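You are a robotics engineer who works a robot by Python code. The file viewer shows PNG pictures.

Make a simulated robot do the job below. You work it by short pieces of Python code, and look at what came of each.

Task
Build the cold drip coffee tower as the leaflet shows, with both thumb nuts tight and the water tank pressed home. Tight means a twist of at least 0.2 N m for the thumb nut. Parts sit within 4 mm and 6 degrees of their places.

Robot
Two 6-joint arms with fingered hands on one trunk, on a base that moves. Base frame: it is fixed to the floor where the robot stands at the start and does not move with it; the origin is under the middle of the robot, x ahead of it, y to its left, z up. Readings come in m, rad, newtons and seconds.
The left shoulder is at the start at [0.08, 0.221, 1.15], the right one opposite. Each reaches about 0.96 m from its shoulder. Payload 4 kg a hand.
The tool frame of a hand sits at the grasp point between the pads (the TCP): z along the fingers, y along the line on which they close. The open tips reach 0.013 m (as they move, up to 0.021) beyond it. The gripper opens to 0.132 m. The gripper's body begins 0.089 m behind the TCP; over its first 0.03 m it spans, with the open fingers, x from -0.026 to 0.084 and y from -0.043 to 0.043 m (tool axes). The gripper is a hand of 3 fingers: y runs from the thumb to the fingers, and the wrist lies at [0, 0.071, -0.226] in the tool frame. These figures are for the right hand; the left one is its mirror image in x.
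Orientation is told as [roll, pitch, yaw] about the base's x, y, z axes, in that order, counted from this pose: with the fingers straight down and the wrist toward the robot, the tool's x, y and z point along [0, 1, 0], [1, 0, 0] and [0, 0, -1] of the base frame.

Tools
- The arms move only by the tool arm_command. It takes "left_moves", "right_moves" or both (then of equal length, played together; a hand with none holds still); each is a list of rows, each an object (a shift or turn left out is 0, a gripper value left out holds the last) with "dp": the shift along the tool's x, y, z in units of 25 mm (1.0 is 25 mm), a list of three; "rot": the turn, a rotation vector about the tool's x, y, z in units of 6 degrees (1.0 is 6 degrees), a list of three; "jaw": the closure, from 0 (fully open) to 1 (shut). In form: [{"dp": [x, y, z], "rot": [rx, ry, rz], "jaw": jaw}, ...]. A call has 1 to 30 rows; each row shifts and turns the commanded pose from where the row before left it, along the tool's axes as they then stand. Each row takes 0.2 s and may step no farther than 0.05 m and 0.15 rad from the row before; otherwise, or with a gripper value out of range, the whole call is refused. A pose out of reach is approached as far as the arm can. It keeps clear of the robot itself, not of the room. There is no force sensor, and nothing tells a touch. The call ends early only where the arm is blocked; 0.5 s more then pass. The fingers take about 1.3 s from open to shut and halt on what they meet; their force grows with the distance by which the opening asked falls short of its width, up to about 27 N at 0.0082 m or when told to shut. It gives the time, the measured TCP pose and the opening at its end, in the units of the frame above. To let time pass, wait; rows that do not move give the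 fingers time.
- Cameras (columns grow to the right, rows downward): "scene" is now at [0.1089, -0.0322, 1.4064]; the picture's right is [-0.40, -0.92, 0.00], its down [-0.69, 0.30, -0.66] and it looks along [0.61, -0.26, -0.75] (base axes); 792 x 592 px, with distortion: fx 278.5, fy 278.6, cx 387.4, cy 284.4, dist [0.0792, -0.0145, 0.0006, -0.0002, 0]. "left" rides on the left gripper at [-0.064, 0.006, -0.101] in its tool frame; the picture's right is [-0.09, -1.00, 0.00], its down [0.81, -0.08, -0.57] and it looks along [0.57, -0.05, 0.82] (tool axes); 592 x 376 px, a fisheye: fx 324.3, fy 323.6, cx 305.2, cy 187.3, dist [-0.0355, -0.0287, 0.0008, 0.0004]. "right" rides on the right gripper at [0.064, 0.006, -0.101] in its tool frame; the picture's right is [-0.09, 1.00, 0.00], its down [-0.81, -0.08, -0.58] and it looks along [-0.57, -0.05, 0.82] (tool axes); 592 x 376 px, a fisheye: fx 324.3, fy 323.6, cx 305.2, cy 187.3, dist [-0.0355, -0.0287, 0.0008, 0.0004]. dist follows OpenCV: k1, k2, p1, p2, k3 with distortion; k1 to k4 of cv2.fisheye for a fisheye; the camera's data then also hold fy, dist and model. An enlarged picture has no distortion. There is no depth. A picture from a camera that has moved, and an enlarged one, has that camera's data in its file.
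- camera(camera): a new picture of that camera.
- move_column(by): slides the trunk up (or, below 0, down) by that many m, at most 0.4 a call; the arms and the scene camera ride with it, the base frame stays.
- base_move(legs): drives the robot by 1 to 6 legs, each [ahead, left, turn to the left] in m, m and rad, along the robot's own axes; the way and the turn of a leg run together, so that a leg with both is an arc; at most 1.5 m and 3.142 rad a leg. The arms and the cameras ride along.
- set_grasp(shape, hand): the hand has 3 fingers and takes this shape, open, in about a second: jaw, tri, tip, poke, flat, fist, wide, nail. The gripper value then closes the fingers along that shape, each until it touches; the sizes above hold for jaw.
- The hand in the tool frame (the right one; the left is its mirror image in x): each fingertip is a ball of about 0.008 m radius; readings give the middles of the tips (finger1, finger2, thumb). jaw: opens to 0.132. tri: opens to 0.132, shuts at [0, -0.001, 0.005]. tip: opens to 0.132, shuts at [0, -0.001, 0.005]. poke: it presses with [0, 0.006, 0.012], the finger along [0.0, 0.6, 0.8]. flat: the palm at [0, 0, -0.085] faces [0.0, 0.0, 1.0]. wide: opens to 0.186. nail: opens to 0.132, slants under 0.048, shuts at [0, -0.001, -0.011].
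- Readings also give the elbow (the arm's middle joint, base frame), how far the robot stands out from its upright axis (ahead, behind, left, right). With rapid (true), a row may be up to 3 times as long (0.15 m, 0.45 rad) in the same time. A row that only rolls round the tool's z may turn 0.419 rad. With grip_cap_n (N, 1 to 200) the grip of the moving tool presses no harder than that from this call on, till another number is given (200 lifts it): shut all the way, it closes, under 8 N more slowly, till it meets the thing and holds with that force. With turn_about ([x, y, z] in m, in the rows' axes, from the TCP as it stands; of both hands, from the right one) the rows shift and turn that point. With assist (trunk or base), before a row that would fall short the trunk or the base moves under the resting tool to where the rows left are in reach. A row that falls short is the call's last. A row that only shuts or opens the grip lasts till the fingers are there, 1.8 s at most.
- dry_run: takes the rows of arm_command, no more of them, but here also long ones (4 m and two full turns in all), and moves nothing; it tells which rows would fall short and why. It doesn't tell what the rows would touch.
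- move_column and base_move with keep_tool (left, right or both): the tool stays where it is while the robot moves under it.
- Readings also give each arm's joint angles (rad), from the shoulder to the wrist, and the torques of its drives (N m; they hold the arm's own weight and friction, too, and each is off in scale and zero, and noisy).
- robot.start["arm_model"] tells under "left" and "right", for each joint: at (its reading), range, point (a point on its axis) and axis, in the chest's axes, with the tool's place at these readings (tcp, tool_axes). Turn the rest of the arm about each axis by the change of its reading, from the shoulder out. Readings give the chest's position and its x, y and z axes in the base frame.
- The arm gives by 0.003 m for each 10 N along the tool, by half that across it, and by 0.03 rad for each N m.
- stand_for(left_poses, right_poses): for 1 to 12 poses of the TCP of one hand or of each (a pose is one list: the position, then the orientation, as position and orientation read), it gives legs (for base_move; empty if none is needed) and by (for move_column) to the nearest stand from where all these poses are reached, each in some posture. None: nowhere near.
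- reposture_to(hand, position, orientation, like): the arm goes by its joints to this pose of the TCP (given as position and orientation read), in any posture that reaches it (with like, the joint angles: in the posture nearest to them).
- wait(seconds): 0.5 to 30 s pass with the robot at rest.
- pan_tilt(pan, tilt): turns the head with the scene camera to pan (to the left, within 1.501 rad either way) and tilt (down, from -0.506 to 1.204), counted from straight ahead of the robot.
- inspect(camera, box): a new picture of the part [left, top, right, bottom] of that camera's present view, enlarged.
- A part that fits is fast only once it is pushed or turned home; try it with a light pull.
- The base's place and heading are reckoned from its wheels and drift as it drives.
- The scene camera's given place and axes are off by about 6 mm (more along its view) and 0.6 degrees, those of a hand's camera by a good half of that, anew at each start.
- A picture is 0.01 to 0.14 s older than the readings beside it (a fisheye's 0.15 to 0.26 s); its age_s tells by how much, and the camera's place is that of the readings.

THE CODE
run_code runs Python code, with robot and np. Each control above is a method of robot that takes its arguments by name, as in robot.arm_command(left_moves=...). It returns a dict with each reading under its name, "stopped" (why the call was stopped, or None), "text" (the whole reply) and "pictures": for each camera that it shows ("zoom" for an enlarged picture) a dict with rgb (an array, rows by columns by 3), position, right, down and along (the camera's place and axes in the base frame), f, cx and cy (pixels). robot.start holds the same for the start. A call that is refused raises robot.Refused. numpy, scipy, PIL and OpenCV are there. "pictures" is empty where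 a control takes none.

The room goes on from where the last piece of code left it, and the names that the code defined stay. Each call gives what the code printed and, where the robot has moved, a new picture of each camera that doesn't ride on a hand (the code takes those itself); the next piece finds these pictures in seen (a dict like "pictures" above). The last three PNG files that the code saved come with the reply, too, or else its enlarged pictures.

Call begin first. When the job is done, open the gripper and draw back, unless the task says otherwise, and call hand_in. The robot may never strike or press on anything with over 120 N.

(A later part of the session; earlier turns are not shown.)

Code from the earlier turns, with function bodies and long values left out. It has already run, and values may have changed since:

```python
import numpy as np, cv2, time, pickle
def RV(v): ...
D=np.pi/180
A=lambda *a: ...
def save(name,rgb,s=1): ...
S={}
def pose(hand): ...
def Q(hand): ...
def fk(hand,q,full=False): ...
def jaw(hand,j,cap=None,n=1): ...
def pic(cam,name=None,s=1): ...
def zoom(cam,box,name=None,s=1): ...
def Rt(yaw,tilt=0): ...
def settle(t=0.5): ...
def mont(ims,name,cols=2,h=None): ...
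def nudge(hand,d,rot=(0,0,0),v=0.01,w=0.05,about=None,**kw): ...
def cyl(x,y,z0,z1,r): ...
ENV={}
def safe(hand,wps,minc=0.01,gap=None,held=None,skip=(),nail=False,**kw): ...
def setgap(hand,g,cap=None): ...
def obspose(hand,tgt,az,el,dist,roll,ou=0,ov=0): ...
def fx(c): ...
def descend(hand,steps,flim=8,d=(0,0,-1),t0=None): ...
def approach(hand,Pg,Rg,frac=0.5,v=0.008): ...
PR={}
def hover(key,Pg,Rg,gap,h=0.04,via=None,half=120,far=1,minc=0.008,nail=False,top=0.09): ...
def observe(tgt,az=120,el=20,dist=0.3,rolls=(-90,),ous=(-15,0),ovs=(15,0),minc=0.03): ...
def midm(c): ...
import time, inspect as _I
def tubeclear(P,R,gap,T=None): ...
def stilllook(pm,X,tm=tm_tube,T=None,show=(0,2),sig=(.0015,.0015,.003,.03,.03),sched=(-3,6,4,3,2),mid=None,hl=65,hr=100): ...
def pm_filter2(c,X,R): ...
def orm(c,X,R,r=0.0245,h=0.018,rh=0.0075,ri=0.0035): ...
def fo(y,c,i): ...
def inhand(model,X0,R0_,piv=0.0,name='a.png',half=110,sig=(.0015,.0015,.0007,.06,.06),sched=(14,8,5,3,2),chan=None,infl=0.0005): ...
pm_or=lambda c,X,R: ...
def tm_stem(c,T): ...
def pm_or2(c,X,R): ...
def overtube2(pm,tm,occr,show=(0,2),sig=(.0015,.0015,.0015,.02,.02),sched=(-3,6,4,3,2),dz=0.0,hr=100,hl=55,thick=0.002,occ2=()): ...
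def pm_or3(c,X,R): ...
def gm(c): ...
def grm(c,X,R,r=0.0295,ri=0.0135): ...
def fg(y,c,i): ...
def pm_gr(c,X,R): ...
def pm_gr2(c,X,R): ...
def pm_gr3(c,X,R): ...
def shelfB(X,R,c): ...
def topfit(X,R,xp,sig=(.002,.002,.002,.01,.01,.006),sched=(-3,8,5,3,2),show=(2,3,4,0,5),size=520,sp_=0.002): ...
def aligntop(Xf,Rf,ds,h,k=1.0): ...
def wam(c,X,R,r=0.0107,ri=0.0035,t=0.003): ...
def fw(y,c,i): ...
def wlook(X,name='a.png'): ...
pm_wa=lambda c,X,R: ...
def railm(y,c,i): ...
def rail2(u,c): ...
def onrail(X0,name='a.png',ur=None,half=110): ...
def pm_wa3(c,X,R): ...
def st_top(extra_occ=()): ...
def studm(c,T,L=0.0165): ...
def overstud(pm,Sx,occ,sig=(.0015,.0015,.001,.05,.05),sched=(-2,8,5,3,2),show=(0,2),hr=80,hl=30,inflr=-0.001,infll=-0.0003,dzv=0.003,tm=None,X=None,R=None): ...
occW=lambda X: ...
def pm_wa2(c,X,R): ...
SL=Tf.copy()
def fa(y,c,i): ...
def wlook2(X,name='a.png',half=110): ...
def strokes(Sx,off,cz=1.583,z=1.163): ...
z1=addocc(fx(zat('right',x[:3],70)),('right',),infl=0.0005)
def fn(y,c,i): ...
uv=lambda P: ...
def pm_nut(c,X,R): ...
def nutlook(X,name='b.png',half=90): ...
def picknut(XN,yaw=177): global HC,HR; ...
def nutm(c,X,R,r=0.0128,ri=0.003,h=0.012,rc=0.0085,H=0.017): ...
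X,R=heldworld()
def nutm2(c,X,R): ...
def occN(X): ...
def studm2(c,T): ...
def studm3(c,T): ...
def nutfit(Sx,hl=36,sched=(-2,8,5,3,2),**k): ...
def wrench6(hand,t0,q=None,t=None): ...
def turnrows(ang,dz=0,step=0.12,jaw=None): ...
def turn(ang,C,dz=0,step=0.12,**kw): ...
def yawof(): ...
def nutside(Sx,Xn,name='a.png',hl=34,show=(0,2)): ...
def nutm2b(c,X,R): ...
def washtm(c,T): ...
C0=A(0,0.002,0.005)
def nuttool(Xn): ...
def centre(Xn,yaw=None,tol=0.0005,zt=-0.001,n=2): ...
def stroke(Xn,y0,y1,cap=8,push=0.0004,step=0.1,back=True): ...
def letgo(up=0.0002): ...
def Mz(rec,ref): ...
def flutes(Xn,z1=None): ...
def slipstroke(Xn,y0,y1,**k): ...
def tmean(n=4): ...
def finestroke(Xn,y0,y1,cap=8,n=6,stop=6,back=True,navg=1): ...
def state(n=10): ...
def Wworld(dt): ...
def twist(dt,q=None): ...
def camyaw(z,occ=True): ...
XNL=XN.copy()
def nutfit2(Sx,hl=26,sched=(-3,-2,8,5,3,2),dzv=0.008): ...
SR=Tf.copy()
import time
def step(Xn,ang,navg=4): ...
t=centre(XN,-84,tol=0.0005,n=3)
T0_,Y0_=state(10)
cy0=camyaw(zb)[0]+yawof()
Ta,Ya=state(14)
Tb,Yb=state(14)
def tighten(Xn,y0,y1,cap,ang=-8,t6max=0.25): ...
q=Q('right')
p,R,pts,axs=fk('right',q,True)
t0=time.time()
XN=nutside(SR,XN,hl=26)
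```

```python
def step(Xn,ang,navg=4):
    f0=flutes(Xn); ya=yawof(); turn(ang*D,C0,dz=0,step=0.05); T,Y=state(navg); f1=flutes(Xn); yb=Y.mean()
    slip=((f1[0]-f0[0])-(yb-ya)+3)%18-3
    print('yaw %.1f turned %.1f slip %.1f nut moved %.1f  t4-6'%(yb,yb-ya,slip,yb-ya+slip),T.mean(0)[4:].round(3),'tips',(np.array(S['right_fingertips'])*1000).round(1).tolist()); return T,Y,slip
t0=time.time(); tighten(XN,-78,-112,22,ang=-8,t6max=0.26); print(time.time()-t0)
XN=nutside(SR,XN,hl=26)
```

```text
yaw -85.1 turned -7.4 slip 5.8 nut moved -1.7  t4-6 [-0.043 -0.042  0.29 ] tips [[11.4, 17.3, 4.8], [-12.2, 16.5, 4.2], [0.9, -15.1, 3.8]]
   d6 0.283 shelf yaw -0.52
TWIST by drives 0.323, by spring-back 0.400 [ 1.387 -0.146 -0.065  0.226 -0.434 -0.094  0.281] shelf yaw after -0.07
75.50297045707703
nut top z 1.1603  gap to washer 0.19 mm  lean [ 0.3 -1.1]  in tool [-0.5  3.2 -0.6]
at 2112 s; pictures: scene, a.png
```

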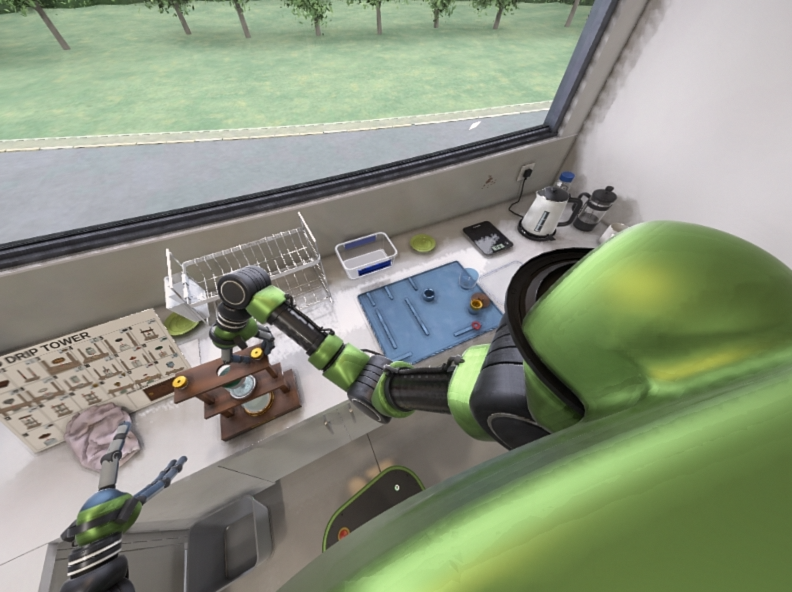

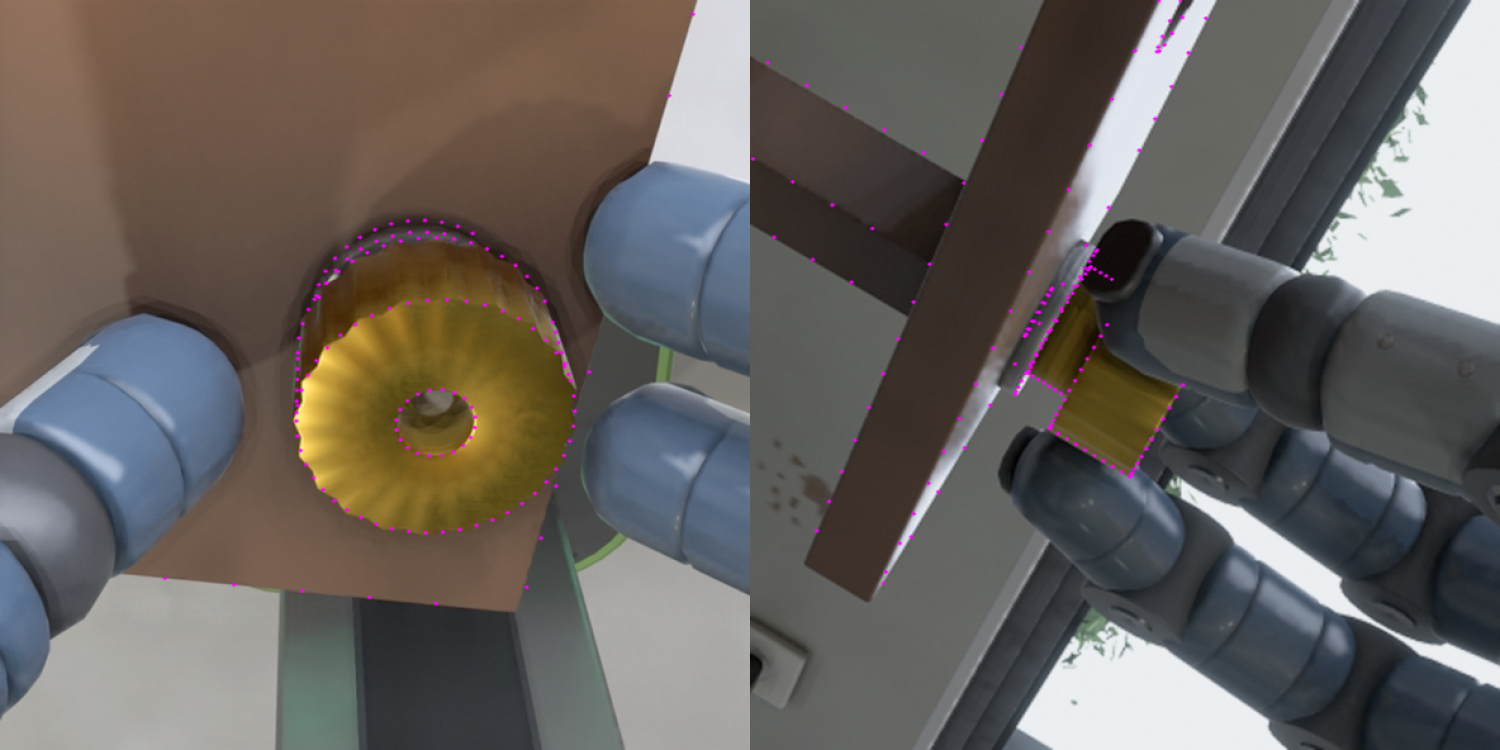

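```python
XNR=XN.copy()
print(type(ENV),[k for k in ENV] if isinstance(ENV,dict) else len(ENV)); print(ENV['nutL'])
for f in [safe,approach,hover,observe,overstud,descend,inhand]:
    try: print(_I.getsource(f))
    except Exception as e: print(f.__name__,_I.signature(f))
```

```text
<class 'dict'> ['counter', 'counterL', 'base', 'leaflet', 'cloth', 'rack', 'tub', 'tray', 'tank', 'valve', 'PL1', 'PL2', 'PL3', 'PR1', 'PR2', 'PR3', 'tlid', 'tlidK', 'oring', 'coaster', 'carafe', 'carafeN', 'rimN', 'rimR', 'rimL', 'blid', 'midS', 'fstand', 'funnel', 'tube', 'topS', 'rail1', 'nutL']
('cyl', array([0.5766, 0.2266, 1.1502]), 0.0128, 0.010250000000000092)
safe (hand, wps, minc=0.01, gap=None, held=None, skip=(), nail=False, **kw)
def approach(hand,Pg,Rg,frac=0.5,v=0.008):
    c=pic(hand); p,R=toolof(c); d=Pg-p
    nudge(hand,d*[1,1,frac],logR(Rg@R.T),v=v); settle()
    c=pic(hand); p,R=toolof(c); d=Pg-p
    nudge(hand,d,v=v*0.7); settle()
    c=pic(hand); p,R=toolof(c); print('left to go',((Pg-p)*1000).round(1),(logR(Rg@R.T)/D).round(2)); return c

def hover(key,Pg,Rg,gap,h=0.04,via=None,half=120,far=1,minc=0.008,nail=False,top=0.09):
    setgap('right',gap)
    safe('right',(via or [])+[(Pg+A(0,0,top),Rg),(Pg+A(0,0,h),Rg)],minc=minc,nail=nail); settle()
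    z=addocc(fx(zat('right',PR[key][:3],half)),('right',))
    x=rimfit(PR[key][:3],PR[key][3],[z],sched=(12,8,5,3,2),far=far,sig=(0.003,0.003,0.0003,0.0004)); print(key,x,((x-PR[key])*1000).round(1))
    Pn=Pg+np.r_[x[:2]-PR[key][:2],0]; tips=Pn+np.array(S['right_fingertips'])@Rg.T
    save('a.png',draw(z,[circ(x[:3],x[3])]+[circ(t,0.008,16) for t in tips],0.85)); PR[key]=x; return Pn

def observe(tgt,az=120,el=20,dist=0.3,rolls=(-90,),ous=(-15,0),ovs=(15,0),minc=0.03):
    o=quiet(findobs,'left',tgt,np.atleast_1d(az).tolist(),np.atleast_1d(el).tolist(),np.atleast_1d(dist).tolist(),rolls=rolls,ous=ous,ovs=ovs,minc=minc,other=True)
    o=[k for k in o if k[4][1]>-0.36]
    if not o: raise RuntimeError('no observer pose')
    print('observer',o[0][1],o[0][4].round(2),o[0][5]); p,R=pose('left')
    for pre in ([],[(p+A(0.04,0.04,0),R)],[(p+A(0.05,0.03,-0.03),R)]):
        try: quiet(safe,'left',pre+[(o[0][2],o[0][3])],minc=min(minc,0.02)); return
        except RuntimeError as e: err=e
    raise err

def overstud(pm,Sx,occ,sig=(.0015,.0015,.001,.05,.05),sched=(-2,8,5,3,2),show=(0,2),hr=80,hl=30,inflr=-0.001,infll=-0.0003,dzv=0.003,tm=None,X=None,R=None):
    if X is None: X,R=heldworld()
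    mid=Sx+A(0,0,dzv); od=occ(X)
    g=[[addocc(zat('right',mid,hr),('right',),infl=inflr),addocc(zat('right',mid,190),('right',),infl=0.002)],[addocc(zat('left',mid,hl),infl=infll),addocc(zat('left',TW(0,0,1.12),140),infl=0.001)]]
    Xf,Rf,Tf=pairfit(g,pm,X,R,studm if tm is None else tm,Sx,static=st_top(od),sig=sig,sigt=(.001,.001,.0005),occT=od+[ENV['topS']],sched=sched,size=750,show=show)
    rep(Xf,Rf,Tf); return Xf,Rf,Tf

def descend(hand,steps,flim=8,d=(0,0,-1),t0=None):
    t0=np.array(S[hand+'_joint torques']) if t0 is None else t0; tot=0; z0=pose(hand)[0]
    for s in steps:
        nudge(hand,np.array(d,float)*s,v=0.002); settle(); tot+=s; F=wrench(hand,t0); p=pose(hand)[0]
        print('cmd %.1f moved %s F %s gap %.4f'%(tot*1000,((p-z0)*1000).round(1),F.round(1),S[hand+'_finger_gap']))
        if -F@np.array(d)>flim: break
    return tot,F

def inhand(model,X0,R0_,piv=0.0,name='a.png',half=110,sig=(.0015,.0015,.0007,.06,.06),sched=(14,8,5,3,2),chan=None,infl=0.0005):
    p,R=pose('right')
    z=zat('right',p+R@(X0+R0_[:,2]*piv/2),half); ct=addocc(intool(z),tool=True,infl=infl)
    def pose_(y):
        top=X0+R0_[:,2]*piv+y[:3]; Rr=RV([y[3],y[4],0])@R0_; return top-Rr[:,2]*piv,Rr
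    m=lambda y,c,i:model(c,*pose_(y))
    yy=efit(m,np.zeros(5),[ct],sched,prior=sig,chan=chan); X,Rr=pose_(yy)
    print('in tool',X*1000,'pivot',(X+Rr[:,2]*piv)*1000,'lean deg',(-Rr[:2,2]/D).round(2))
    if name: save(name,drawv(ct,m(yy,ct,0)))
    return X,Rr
at 2112 s; pictures: none, as the robot has not moved
```

```python
ENV['nutR']=cyl(XNR[0],XNR[1],1.14,1.1605,0.0128)
p,R=pose('right'); nudge('right',[0,0,0.026],v=0.008); settle()
Rg=Rt(-70)@RV([-0.03,0,0]); Pg=XNL-Rg@A(0,0.002,-0.001)
po=obspose(A(SL[0],SL[1],1.147),128,1.5,0.27,-120,0,5); print(po)
safe('right',[(Pg+A(0,0,0.026),Rg)],minc=0.008); settle(); print(Q('right').round(2))
safe('left',[po[:2]],minc=0.02); settle(); print(Q('left').round(2))
t,z1,X=nuttool(XNL); print(t*1000,X)
mont([z1['rgb'],np.rot90(pic('left')['rgb'])],'a.png') if False else save('a.png',z1['rgb'])
```

```text
Traceback (most recent call last):
  File "code266", line 4, in <module>
    po=obspose(A(SL[0],SL[1],1.147),128,1.5,0.27,-120,0,5); print(po)
TypeError: unhashable type: 'numpy.ndarray'
at 2114 s; pictures: scene
```

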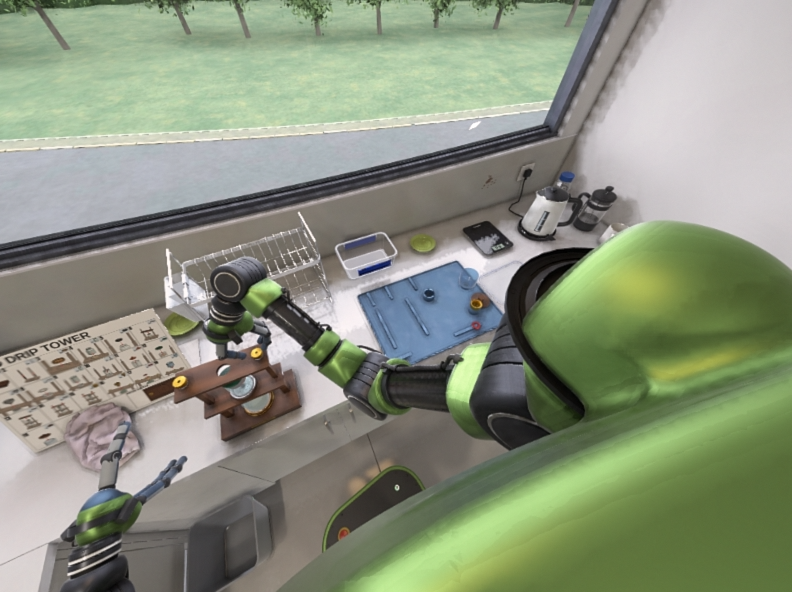

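```python
po=obspose('left',A(SL[0],SL[1],1.147),128,1.5,0.27,-120,0,5); print(po,pose('left'))
```

```text
(array([0.5164, 0.3662, 1.1436]), array([[-0.3126, -0.4234,  0.8503],
       [-0.9051, -0.1388, -0.4019],
       [ 0.2882, -0.8953, -0.3398]])) (array([0.4727, 0.3022, 1.1397]), array([[-0.3368, -0.4363,  0.8344],
       [-0.9037, -0.0989, -0.4166],
       [ 0.2643, -0.8944, -0.3609]]))
at 2114 s; pictures: none, as the robot has not moved
```

```python
safe('left',[po],minc=0.02); settle(); print(Q('left').round(2))
safe('right',[(Pg+A(0,0,0.026),Rg)],minc=0.008); settle(); print(Q('right').round(2))
t,z1,X=nuttool(XNL); print(t*1000,X)
Pg=X-Rg@A(0,0.002,-0.001)
c=approach('right',Pg,Rg)
XN=nutside(SL,X,hl=34)
```

```text
path err 0.0000 margin 0.73 jump 0.05 minq1 -0.32 q [ 0.81 -0.18  0.    1.72  1.95 -1.09  1.67] | topS 92.7(thd0), nutL 101.6(thd0), PL3 112.2(thd0), midS 116.8(f1d0)
[ 0.81 -0.18  0.    1.73  1.95 -1.09  1.68]
path err 0.0000 margin 0.22 jump 0.10 minq1 0.51 q [-0.64  0.84  0.    1.    0.63 -1.6   1.97] | nutL 10.8(thd0), nutR 12.3(f2d0), PL3 16.9(thd0), PR3 17.2(f2d0)
[-0.64  0.83  0.    1.02  0.63 -1.61  1.97]
[-0.1195  0.2983 26.8967] [0.5759 0.227  1.1601]
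left to go [-0.3  1.  -0.5] [-0.1  -0.22 -0.17]
nut top z 1.1602  gap to washer -0.09 mm  lean [-0.3  0. ]  in tool [ 1.2  1.4 -0.6]
at 2122 s; pictures: scene, a.png
```

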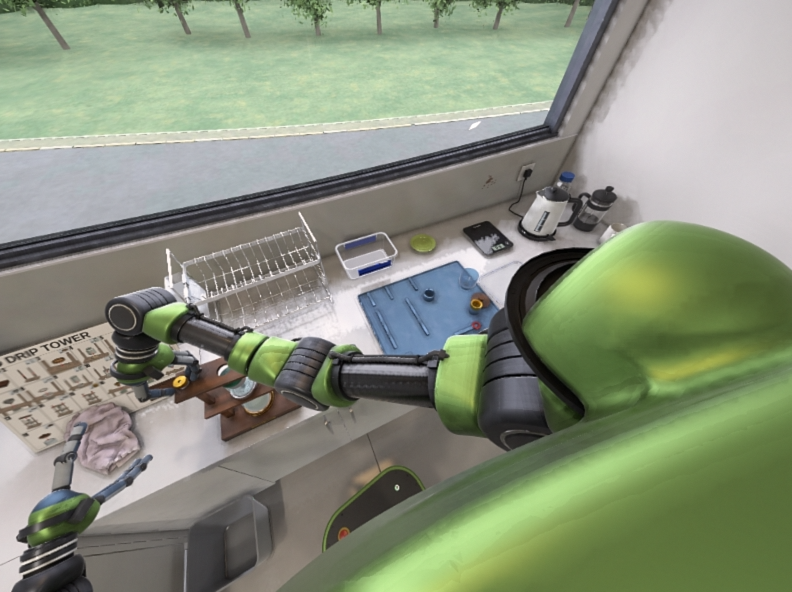

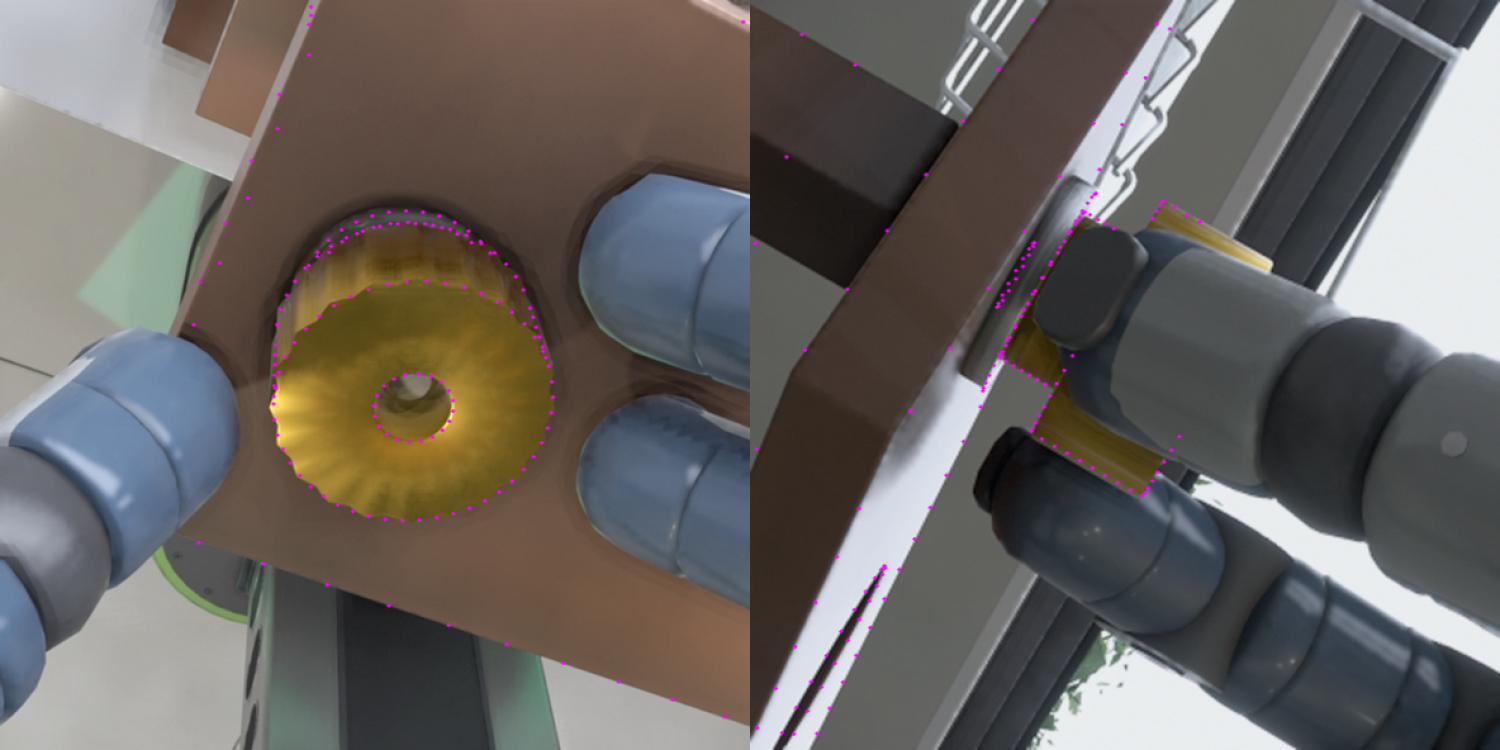

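```python
t0=time.time(); tighten(XN,-50,-119,22,ang=-11,t6max=0.27); print(time.time()-t0)
XN=nutside(SL,XN,hl=34)
```

```text
yaw -61.0 turned -10.8 slip 6.7 nut moved -4.1  t4-6 [0.71  0.098 0.107] tips [[11.7, 16.4, 3.4], [-12.2, 15.7, 5.0], [0.4, -15.1, 2.9]]
   d6 0.092 shelf yaw 0.14
yaw -71.8 turned -10.8 slip 1.6 nut moved -9.2  t4-6 [0.44  0.028 0.143] tips [[11.9, 15.4, 3.5], [-11.9, 15.5, 3.6], [0.4, -15.1, 2.9]]
   d6 0.128 shelf yaw -0.36
yaw -82.9 turned -11.1 slip 1.3 nut moved -9.9  t4-6 [0.432 0.175 0.148] tips [[11.9, 15.4, 3.5], [-11.8, 14.7, 3.8], [0.4, -15.1, 2.9]]
   d6 0.133 shelf yaw -0.41
yaw -93.7 turned -10.8 slip 1.4 nut moved -9.4  t4-6 [0.315 0.22  0.14 ] tips [[12.1, 14.8, 4.0], [-11.8, 14.7, 3.8], [0.4, -15.1, 2.9]]
   d6 0.125 shelf yaw -0.28
yaw -104.7 turned -10.9 slip 2.0 nut moved -9.0  t4-6 [0.033 0.117 0.155] tips [[12.1, 14.8, 4.0], [-11.8, 14.7, 3.8], [0.4, -15.1, 2.9]]
   d6 0.140 shelf yaw -0.36
yaw -115.3 turned -10.7 slip 1.9 nut moved -8.7  t4-6 [0.108 0.287 0.168] tips [[12.1, 14.8, 4.0], [-12.2, 16.3, 4.6], [0.4, -15.1, 2.9]]
   d6 0.153 shelf yaw -0.18
TWIST by drives 0.242, by spring-back 0.352 [ 0.519  1.369  0.074  1.396 -0.1    0.065  0.179] shelf yaw after -0.07
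175.72443270683289
nut top z 1.1602  gap to washer -0.10 mm  lean [ 0.1 -0.1]  in tool [ 0.3  2.1 -1.2]
at 2175 s; pictures: scene, a.png
```

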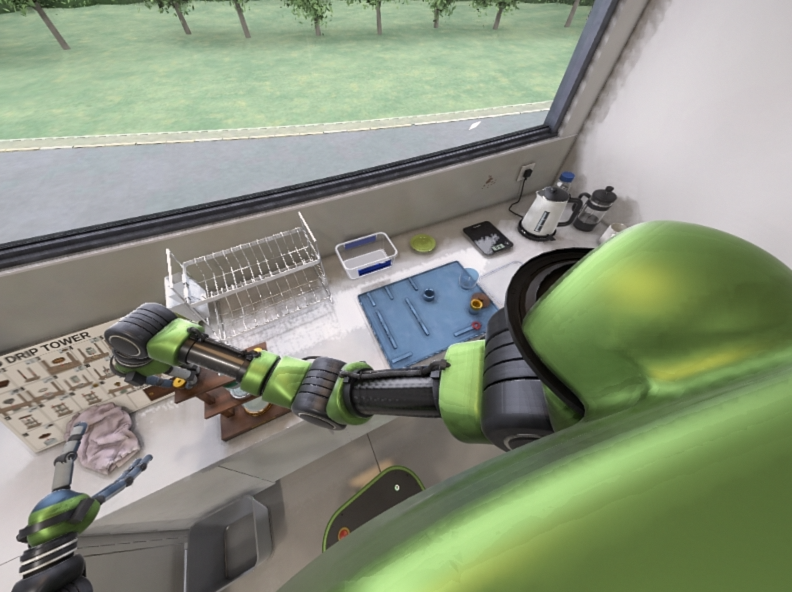

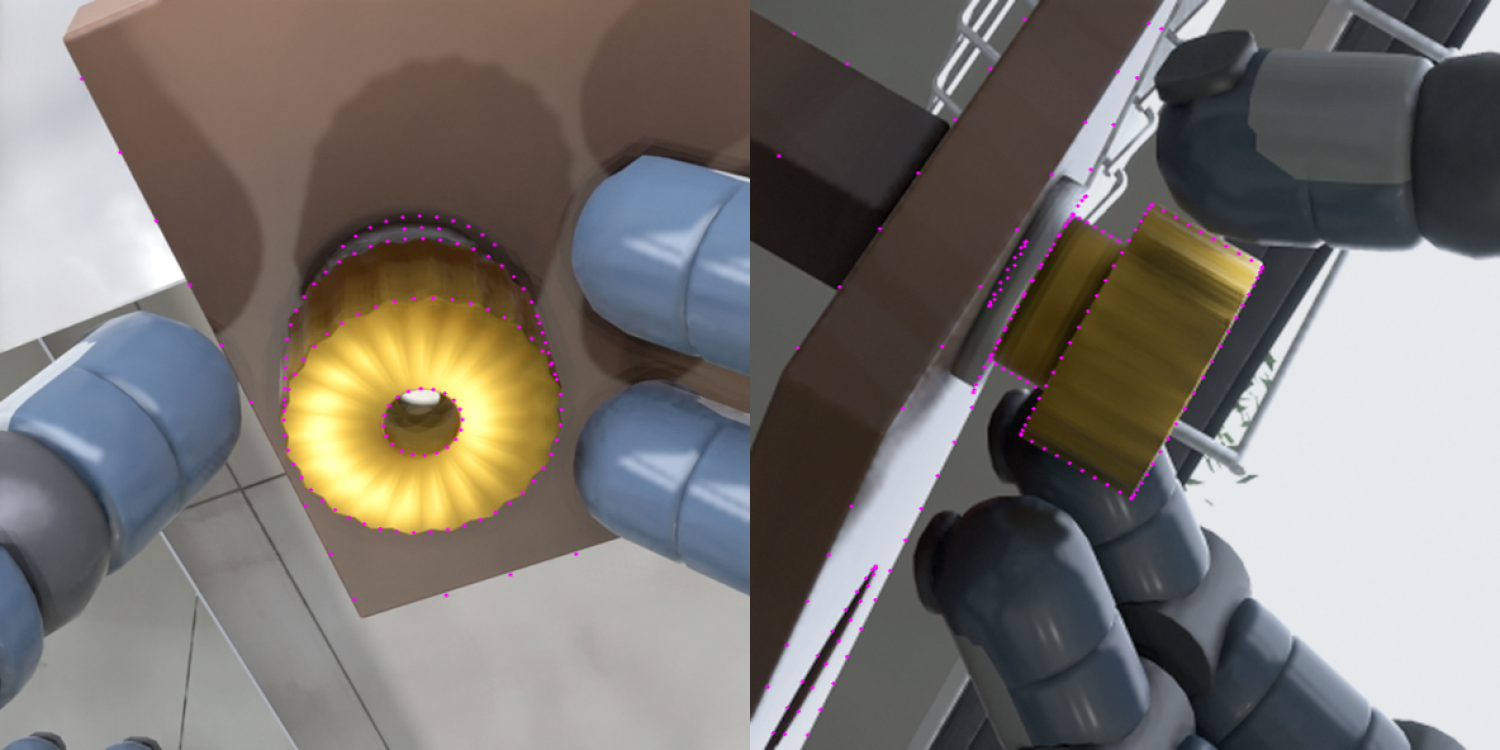

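```python
t0=time.time(); tighten(XN,-62,-118,22,ang=-11,t6max=0.25); print(time.time()-t0)
XN=nutside(SL,XN,hl=34)
```

```text
yaw -72.4 turned -10.4 slip 8.6 nut moved -1.9  t4-6 [0.618 0.123 0.23 ] tips [[11.9, 14.4, 5.2], [-12.3, 14.7, 4.5], [0.0, -16.4, 2.5]]
   d6 0.226 shelf yaw -0.59
yaw -83.4 turned -11.0 slip 2.0 nut moved -9.0  t4-6 [0.58  0.252 0.258] tips [[11.9, 14.4, 5.2], [-12.1, 15.2, 3.2], [0.0, -16.4, 2.5]]
   d6 0.255 shelf yaw -0.49
TWIST by drives 0.251, by spring-back 0.200 [0.189 1.233 0.049 1.315 0.135 0.173 0.226] shelf yaw after -0.00
98.79436564445496
nut top z 1.1602  gap to washer -0.11 mm  lean [ 0.3 -0.1]  in tool [-0.6  3.5 -1.5]
at 2212 s; pictures: scene, a.png
```

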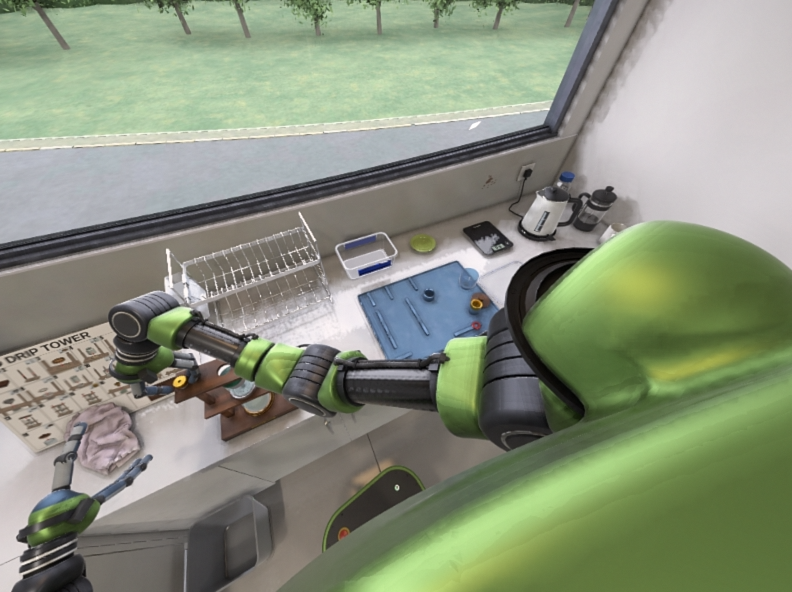

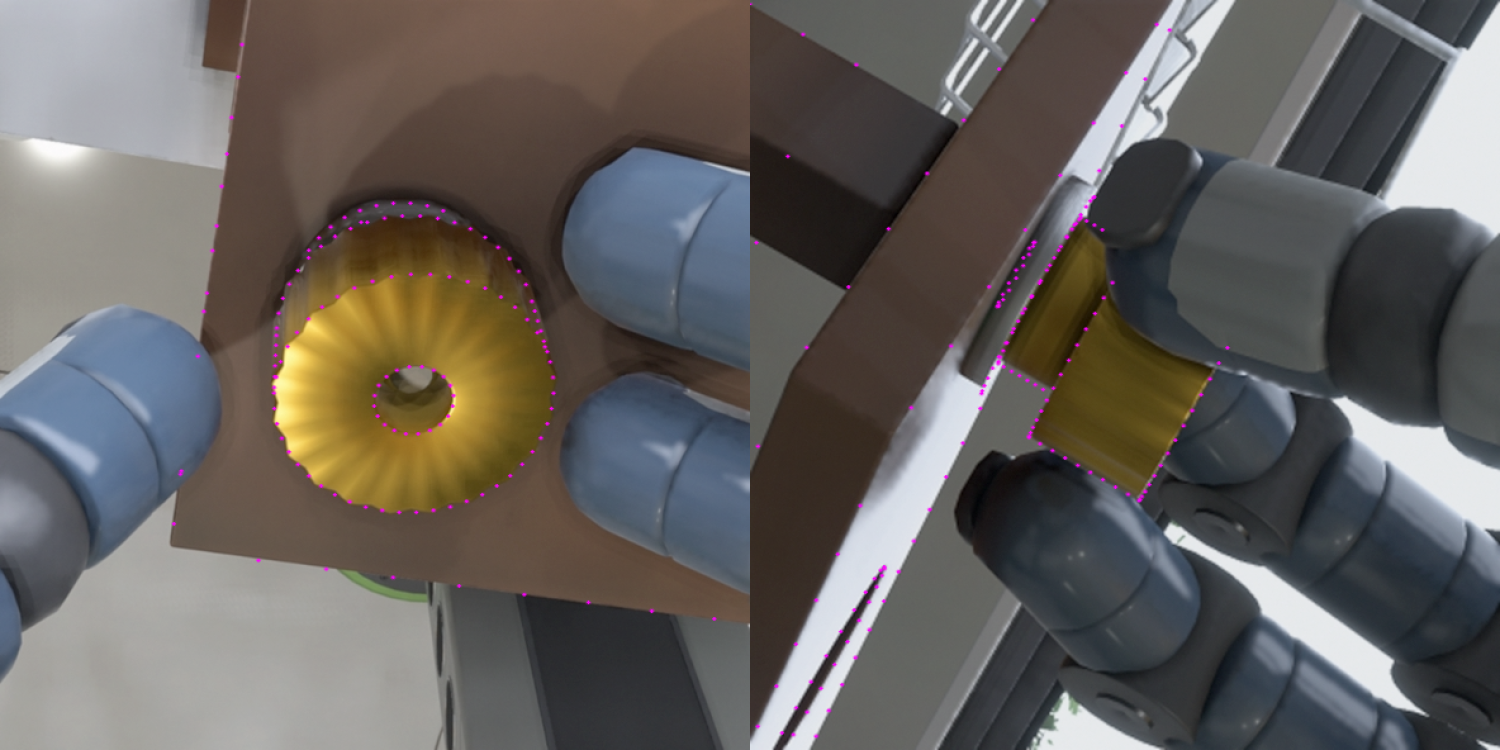

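```python
t0=time.time(); tighten(XN,-62,-107,23,ang=-11,t6max=0.31); print(time.time()-t0)
XN=nutside(SL,XN,hl=34)
```

```text
yaw -72.8 turned -10.5 slip 9.8 nut moved -0.7  t4-6 [ 0.257 -0.08   0.183] tips [[12.2, 13.7, 5.0], [-12.1, 16.0, 4.0], [0.0, -15.6, 3.5]]
   d6 0.185 shelf yaw -0.51
yaw -83.7 turned -10.9 slip 9.1 nut moved -1.8  t4-6 [ 0.21  -0.007  0.285] tips [[11.9, 12.9, 4.1], [-12.1, 16.0, 4.0], [0.0, -15.6, 3.5]]
   d6 0.286 shelf yaw -0.47
yaw -94.5 turned -10.8 slip 1.9 nut moved -8.9  t4-6 [ 0.045 -0.038  0.307] tips [[11.9, 12.4, 5.1], [-12.1, 16.0, 4.0], [0.0, -15.6, 3.5]]
   d6 0.308 shelf yaw -0.57
yaw -105.4 turned -10.9 slip 1.0 nut moved -9.9  t4-6 [0.008 0.003 0.298] tips [[12.1, 12.8, 3.9], [-12.1, 16.0, 4.0], [0.0, -15.6, 3.5]]
   d6 0.300 shelf yaw -0.58
TWIST by drives 0.347, by spring-back 0.400 [ 0.995 -0.514 -0.191 -0.361 -0.249 -0.197  0.293] shelf yaw after -0.28
133.00162959098816
nut top z 1.1602  gap to washer -0.16 mm  lean [-0.  -0.1]  in tool [-0.8  4.1 -1.1]
at 2253 s; pictures: scene, a.png
```

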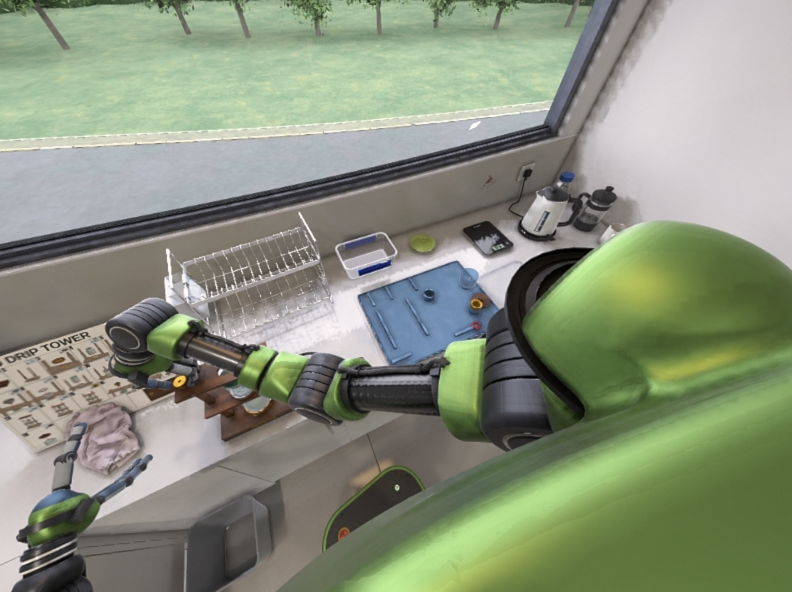

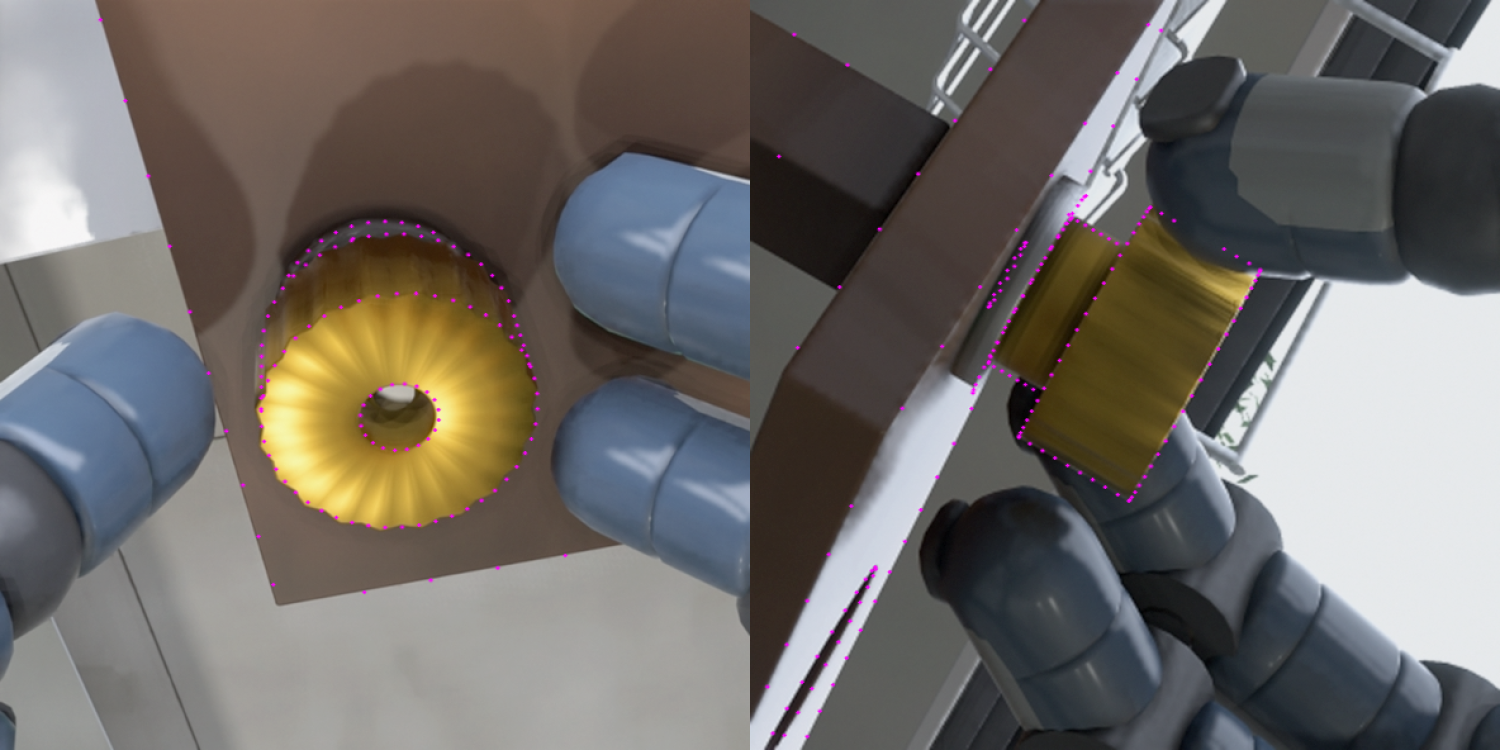

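```python
XNL=XN.copy(); t0=time.time()
setgap('right',0.036); nudge('right',[0,0,0.028],v=0.008); settle()
Rg=Rt(-78)@RV([-0.03,0,0]); Pg=XNR-Rg@A(0,0.002,-0.001)
safe('right',[(Pg+A(0,0,0.028),Rg)],minc=0.008); settle()
t,z1,X=nuttool(XNR); print(t*1000,X); Pg=X-Rg@A(0,0.002,-0.001)
c=approach('right',Pg,Rg); setgap('right',0.032); XN=X
tighten(XN,-78,-112,23,ang=-11,t6max=0.27); print(time.time()-t0)
```

```text
path err 0.0000 margin 0.14 jump 0.06 minq1 0.50 q [-0.42  0.5   0.    1.62  0.69 -1.87  2.08] | nutL 12.2(thd0), nutR 14.4(f2d0), PL3 17.1(thd0), PR3 19.6(f2d0)
[ 0.8572  1.18   27.5111] [0.5489 0.0582 1.1603]
left to go [ 1.3 -0.4 -0.6] [0.05 0.3  0.12]
yaw -88.3 turned -10.2 slip 5.7 nut moved -4.5  t4-6 [0.33  0.258 0.275] tips [[11.4, 14.9, 4.9], [-12.3, 16.0, 4.8], [0.2, -15.2, 3.4]]
   d6 0.258 shelf yaw -0.18
yaw -99.2 turned -10.9 slip 1.4 nut moved -9.4  t4-6 [0.078 0.278 0.277] tips [[11.4, 14.9, 4.9], [-12.3, 16.0, 4.8], [0.2, -15.2, 3.4]]
   d6 0.259 shelf yaw -0.22
yaw -110.2 turned -11.0 slip 0.4 nut moved -10.6  t4-6 [0.08  0.332 0.287] tips [[11.4, 14.9, 4.9], [-12.3, 14.6, 4.9], [0.2, -15.2, 3.4]]
   d6 0.269 shelf yaw -0.38
TWIST by drives 0.392, by spring-back 0.400 [ 0.988  1.414  0.112  1.814 -0.266  0.153  0.281] shelf yaw after -0.01
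142.82455348968506
at 2300 s; pictures: scene, 4588_zoom.png, 4591_zoom.png, 4600_zoom.png
```

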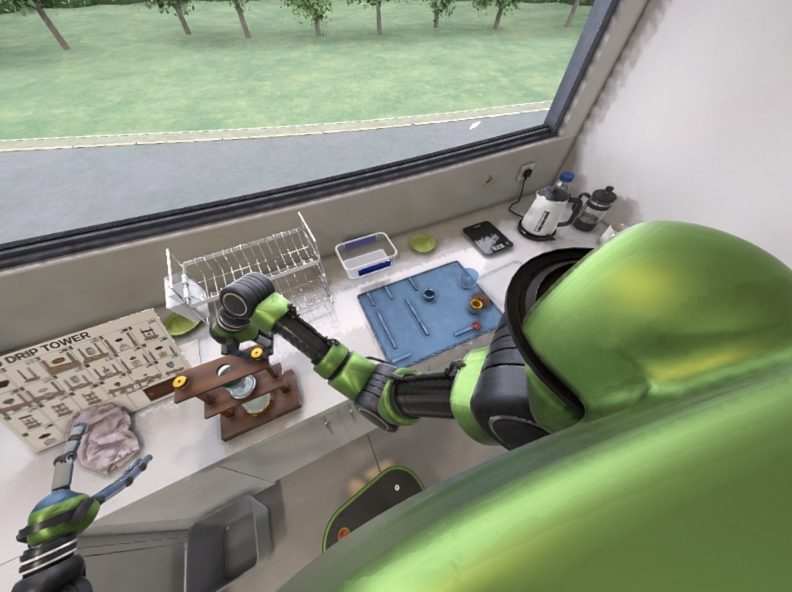

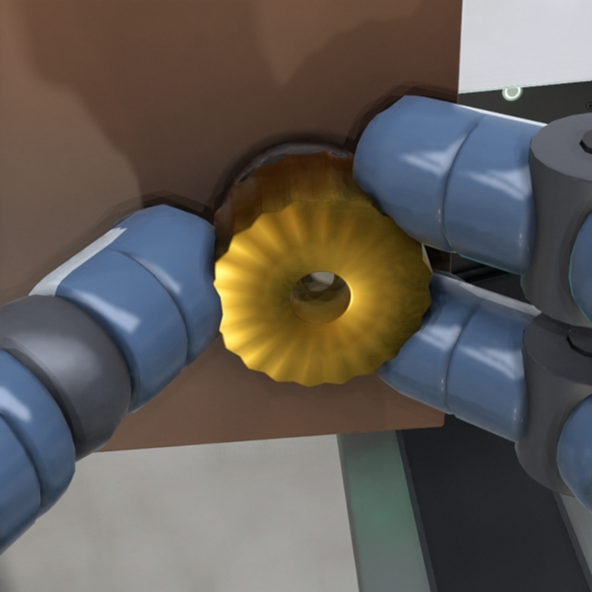

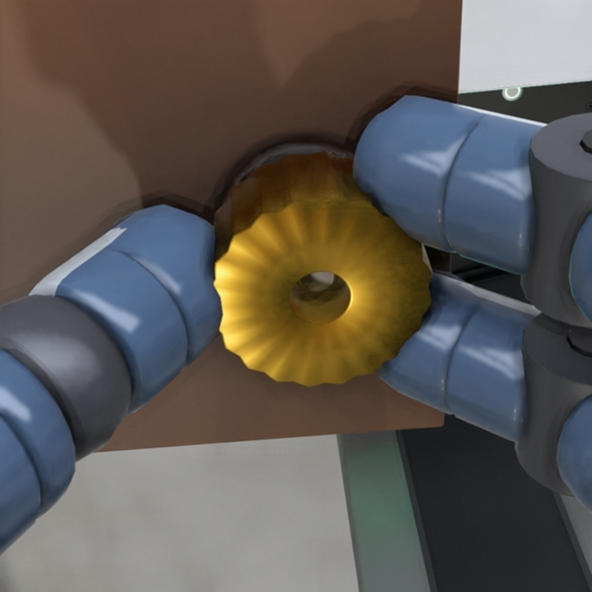

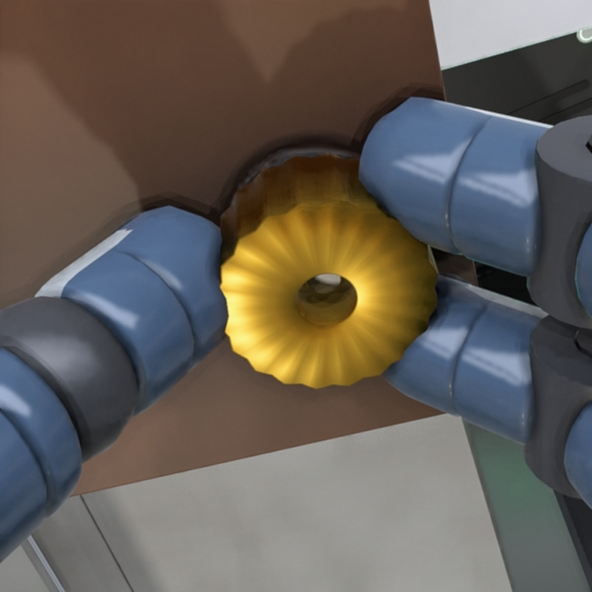

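```python
setgap('right',0.036); nudge('right',[0,0,0.03],v=0.008); settle()
import os,glob
print(os.getcwd(),[f for f in sorted(os.listdir('.')) if not f[0].isdigit()][:80])
print(PR)
print(ENV['valve'],ENV['tank'],ENV['tlid'],ENV['tlidK'],ENV['oring'],ENV['leaflet'])
```

```text
/workdir/runs/start0 ['.link', '.mark', '.new', '.shown', 'a.png', 'b.png', 'c.png', 'cal.pkl', 'lib1.py', 'lib10.py', 'lib11.py', 'lib12.py', 'lib13.py', 'lib14.py', 'lib15.py', 'lib16.py', 'lib17.py', 'lib2.py', 'lib3.py', 'lib4.py', 'lib5.py', 'lib6.py', 'lib7.py', 'lib8.py', 'lib9.py', 'now.json', 'pics', 'printed.txt', 'z.png']
{'coaster': array([ 0.6431, -0.7847,  0.8695,  0.0397]), 'funnel': array([ 0.5948, -0.5931,  0.8986,  0.0326]), 'washB': array([ 0.5185, -0.6393,  0.8563,  0.0108]), 'orange': array([ 0.4717, -0.6332,  0.8556,  0.0244]), 'filter': array([ 0.4931, -0.5658,  0.8556,  0.025 ]), 'gasket': array([ 0.3873, -0.5942,  0.8623,  0.0291]), 'oring': array([ 0.3757, -0.6587,  0.8645,  0.0157]), 'valve': array([ 0.4362, -0.7009,  0.9077,  0.0192]), 'tlid': array([ 0.4555, -0.7628,  0.8651,  0.0386]), 'green': array([ 0.3609, -0.7472,  0.8648,  0.0294]), 'tank': array([ 0.5485, -0.7708,  0.9342,  0.0376]), 'tube': array([ 0.57  , -0.6805,  0.9323,  0.029 ]), 'carafe': array([ 0.6522, -0.6905,  0.944 ,  0.0206]), 'black': array([ 0.4069, -0.5046,  0.8656,  0.0268]), 'nut1': array([ 0.4126, -0.4062,  0.8696,  0.0127]), 'nut2': array([ 0.4047, -0.4536,  0.8689,  0.0129]), 'washA': array([ 0.4333, -0.3096,  0.8626,  0.0108])}
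('cyl', array([ 0.4362, -0.7009,  0.8808]), 0.0215, 0.027249999999999996) ('cyl', array([ 0.5485, -0.7708,  0.894 ]), 0.0378, 0.04049999999999998) ('cyl', array([ 0.4555, -0.7628,  0.8593]), 0.0386, 0.005749999999999977) ('cyl', array([ 0.4555, -0.7628,  0.8678]), 0.011, 0.014249999999999985) ('cyl', array([ 0.3757, -0.6587,  0.859 ]), np.float64(0.015743061255561273), np.float64(0.005491368829228183)) ('box', array([0.86, 0.48, 1.  ]), array([0.1 , 0.21, 0.16]), array([[ 0.995 ,  0.0998,  0.    ],
       [-0.0998,  0.995 , -0.    ],
       [-0.    ,  0.    ,  1.    ]]))
at 2302 s; pictures: scene
```

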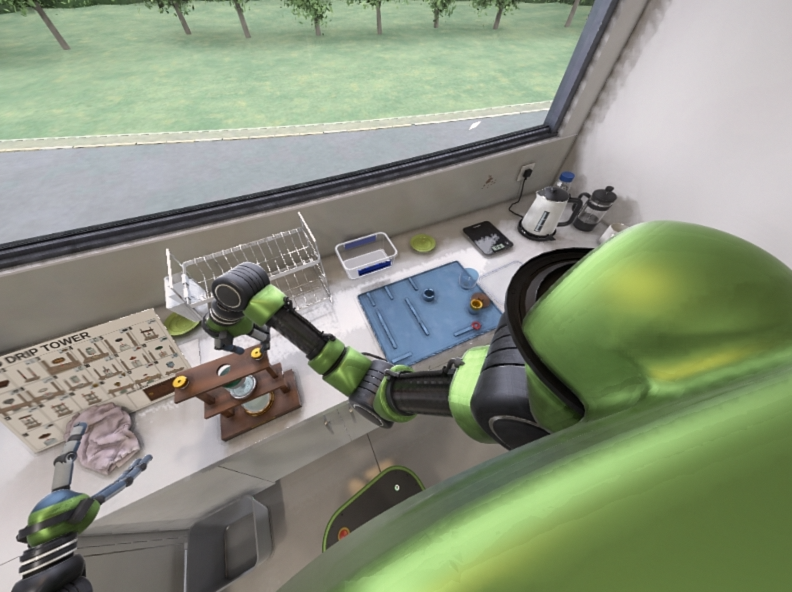

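```python
c=pic('left'); save('c.png',np.rot90(c['rgb']),1.5)
zoom('scene',[0,370,200,460],'a.png',1.6)
zoom('scene',[445,262,505,340],'b.png',1.4)
```

```text
at 2302 s; pictures: c.png, a.png, b.png
```

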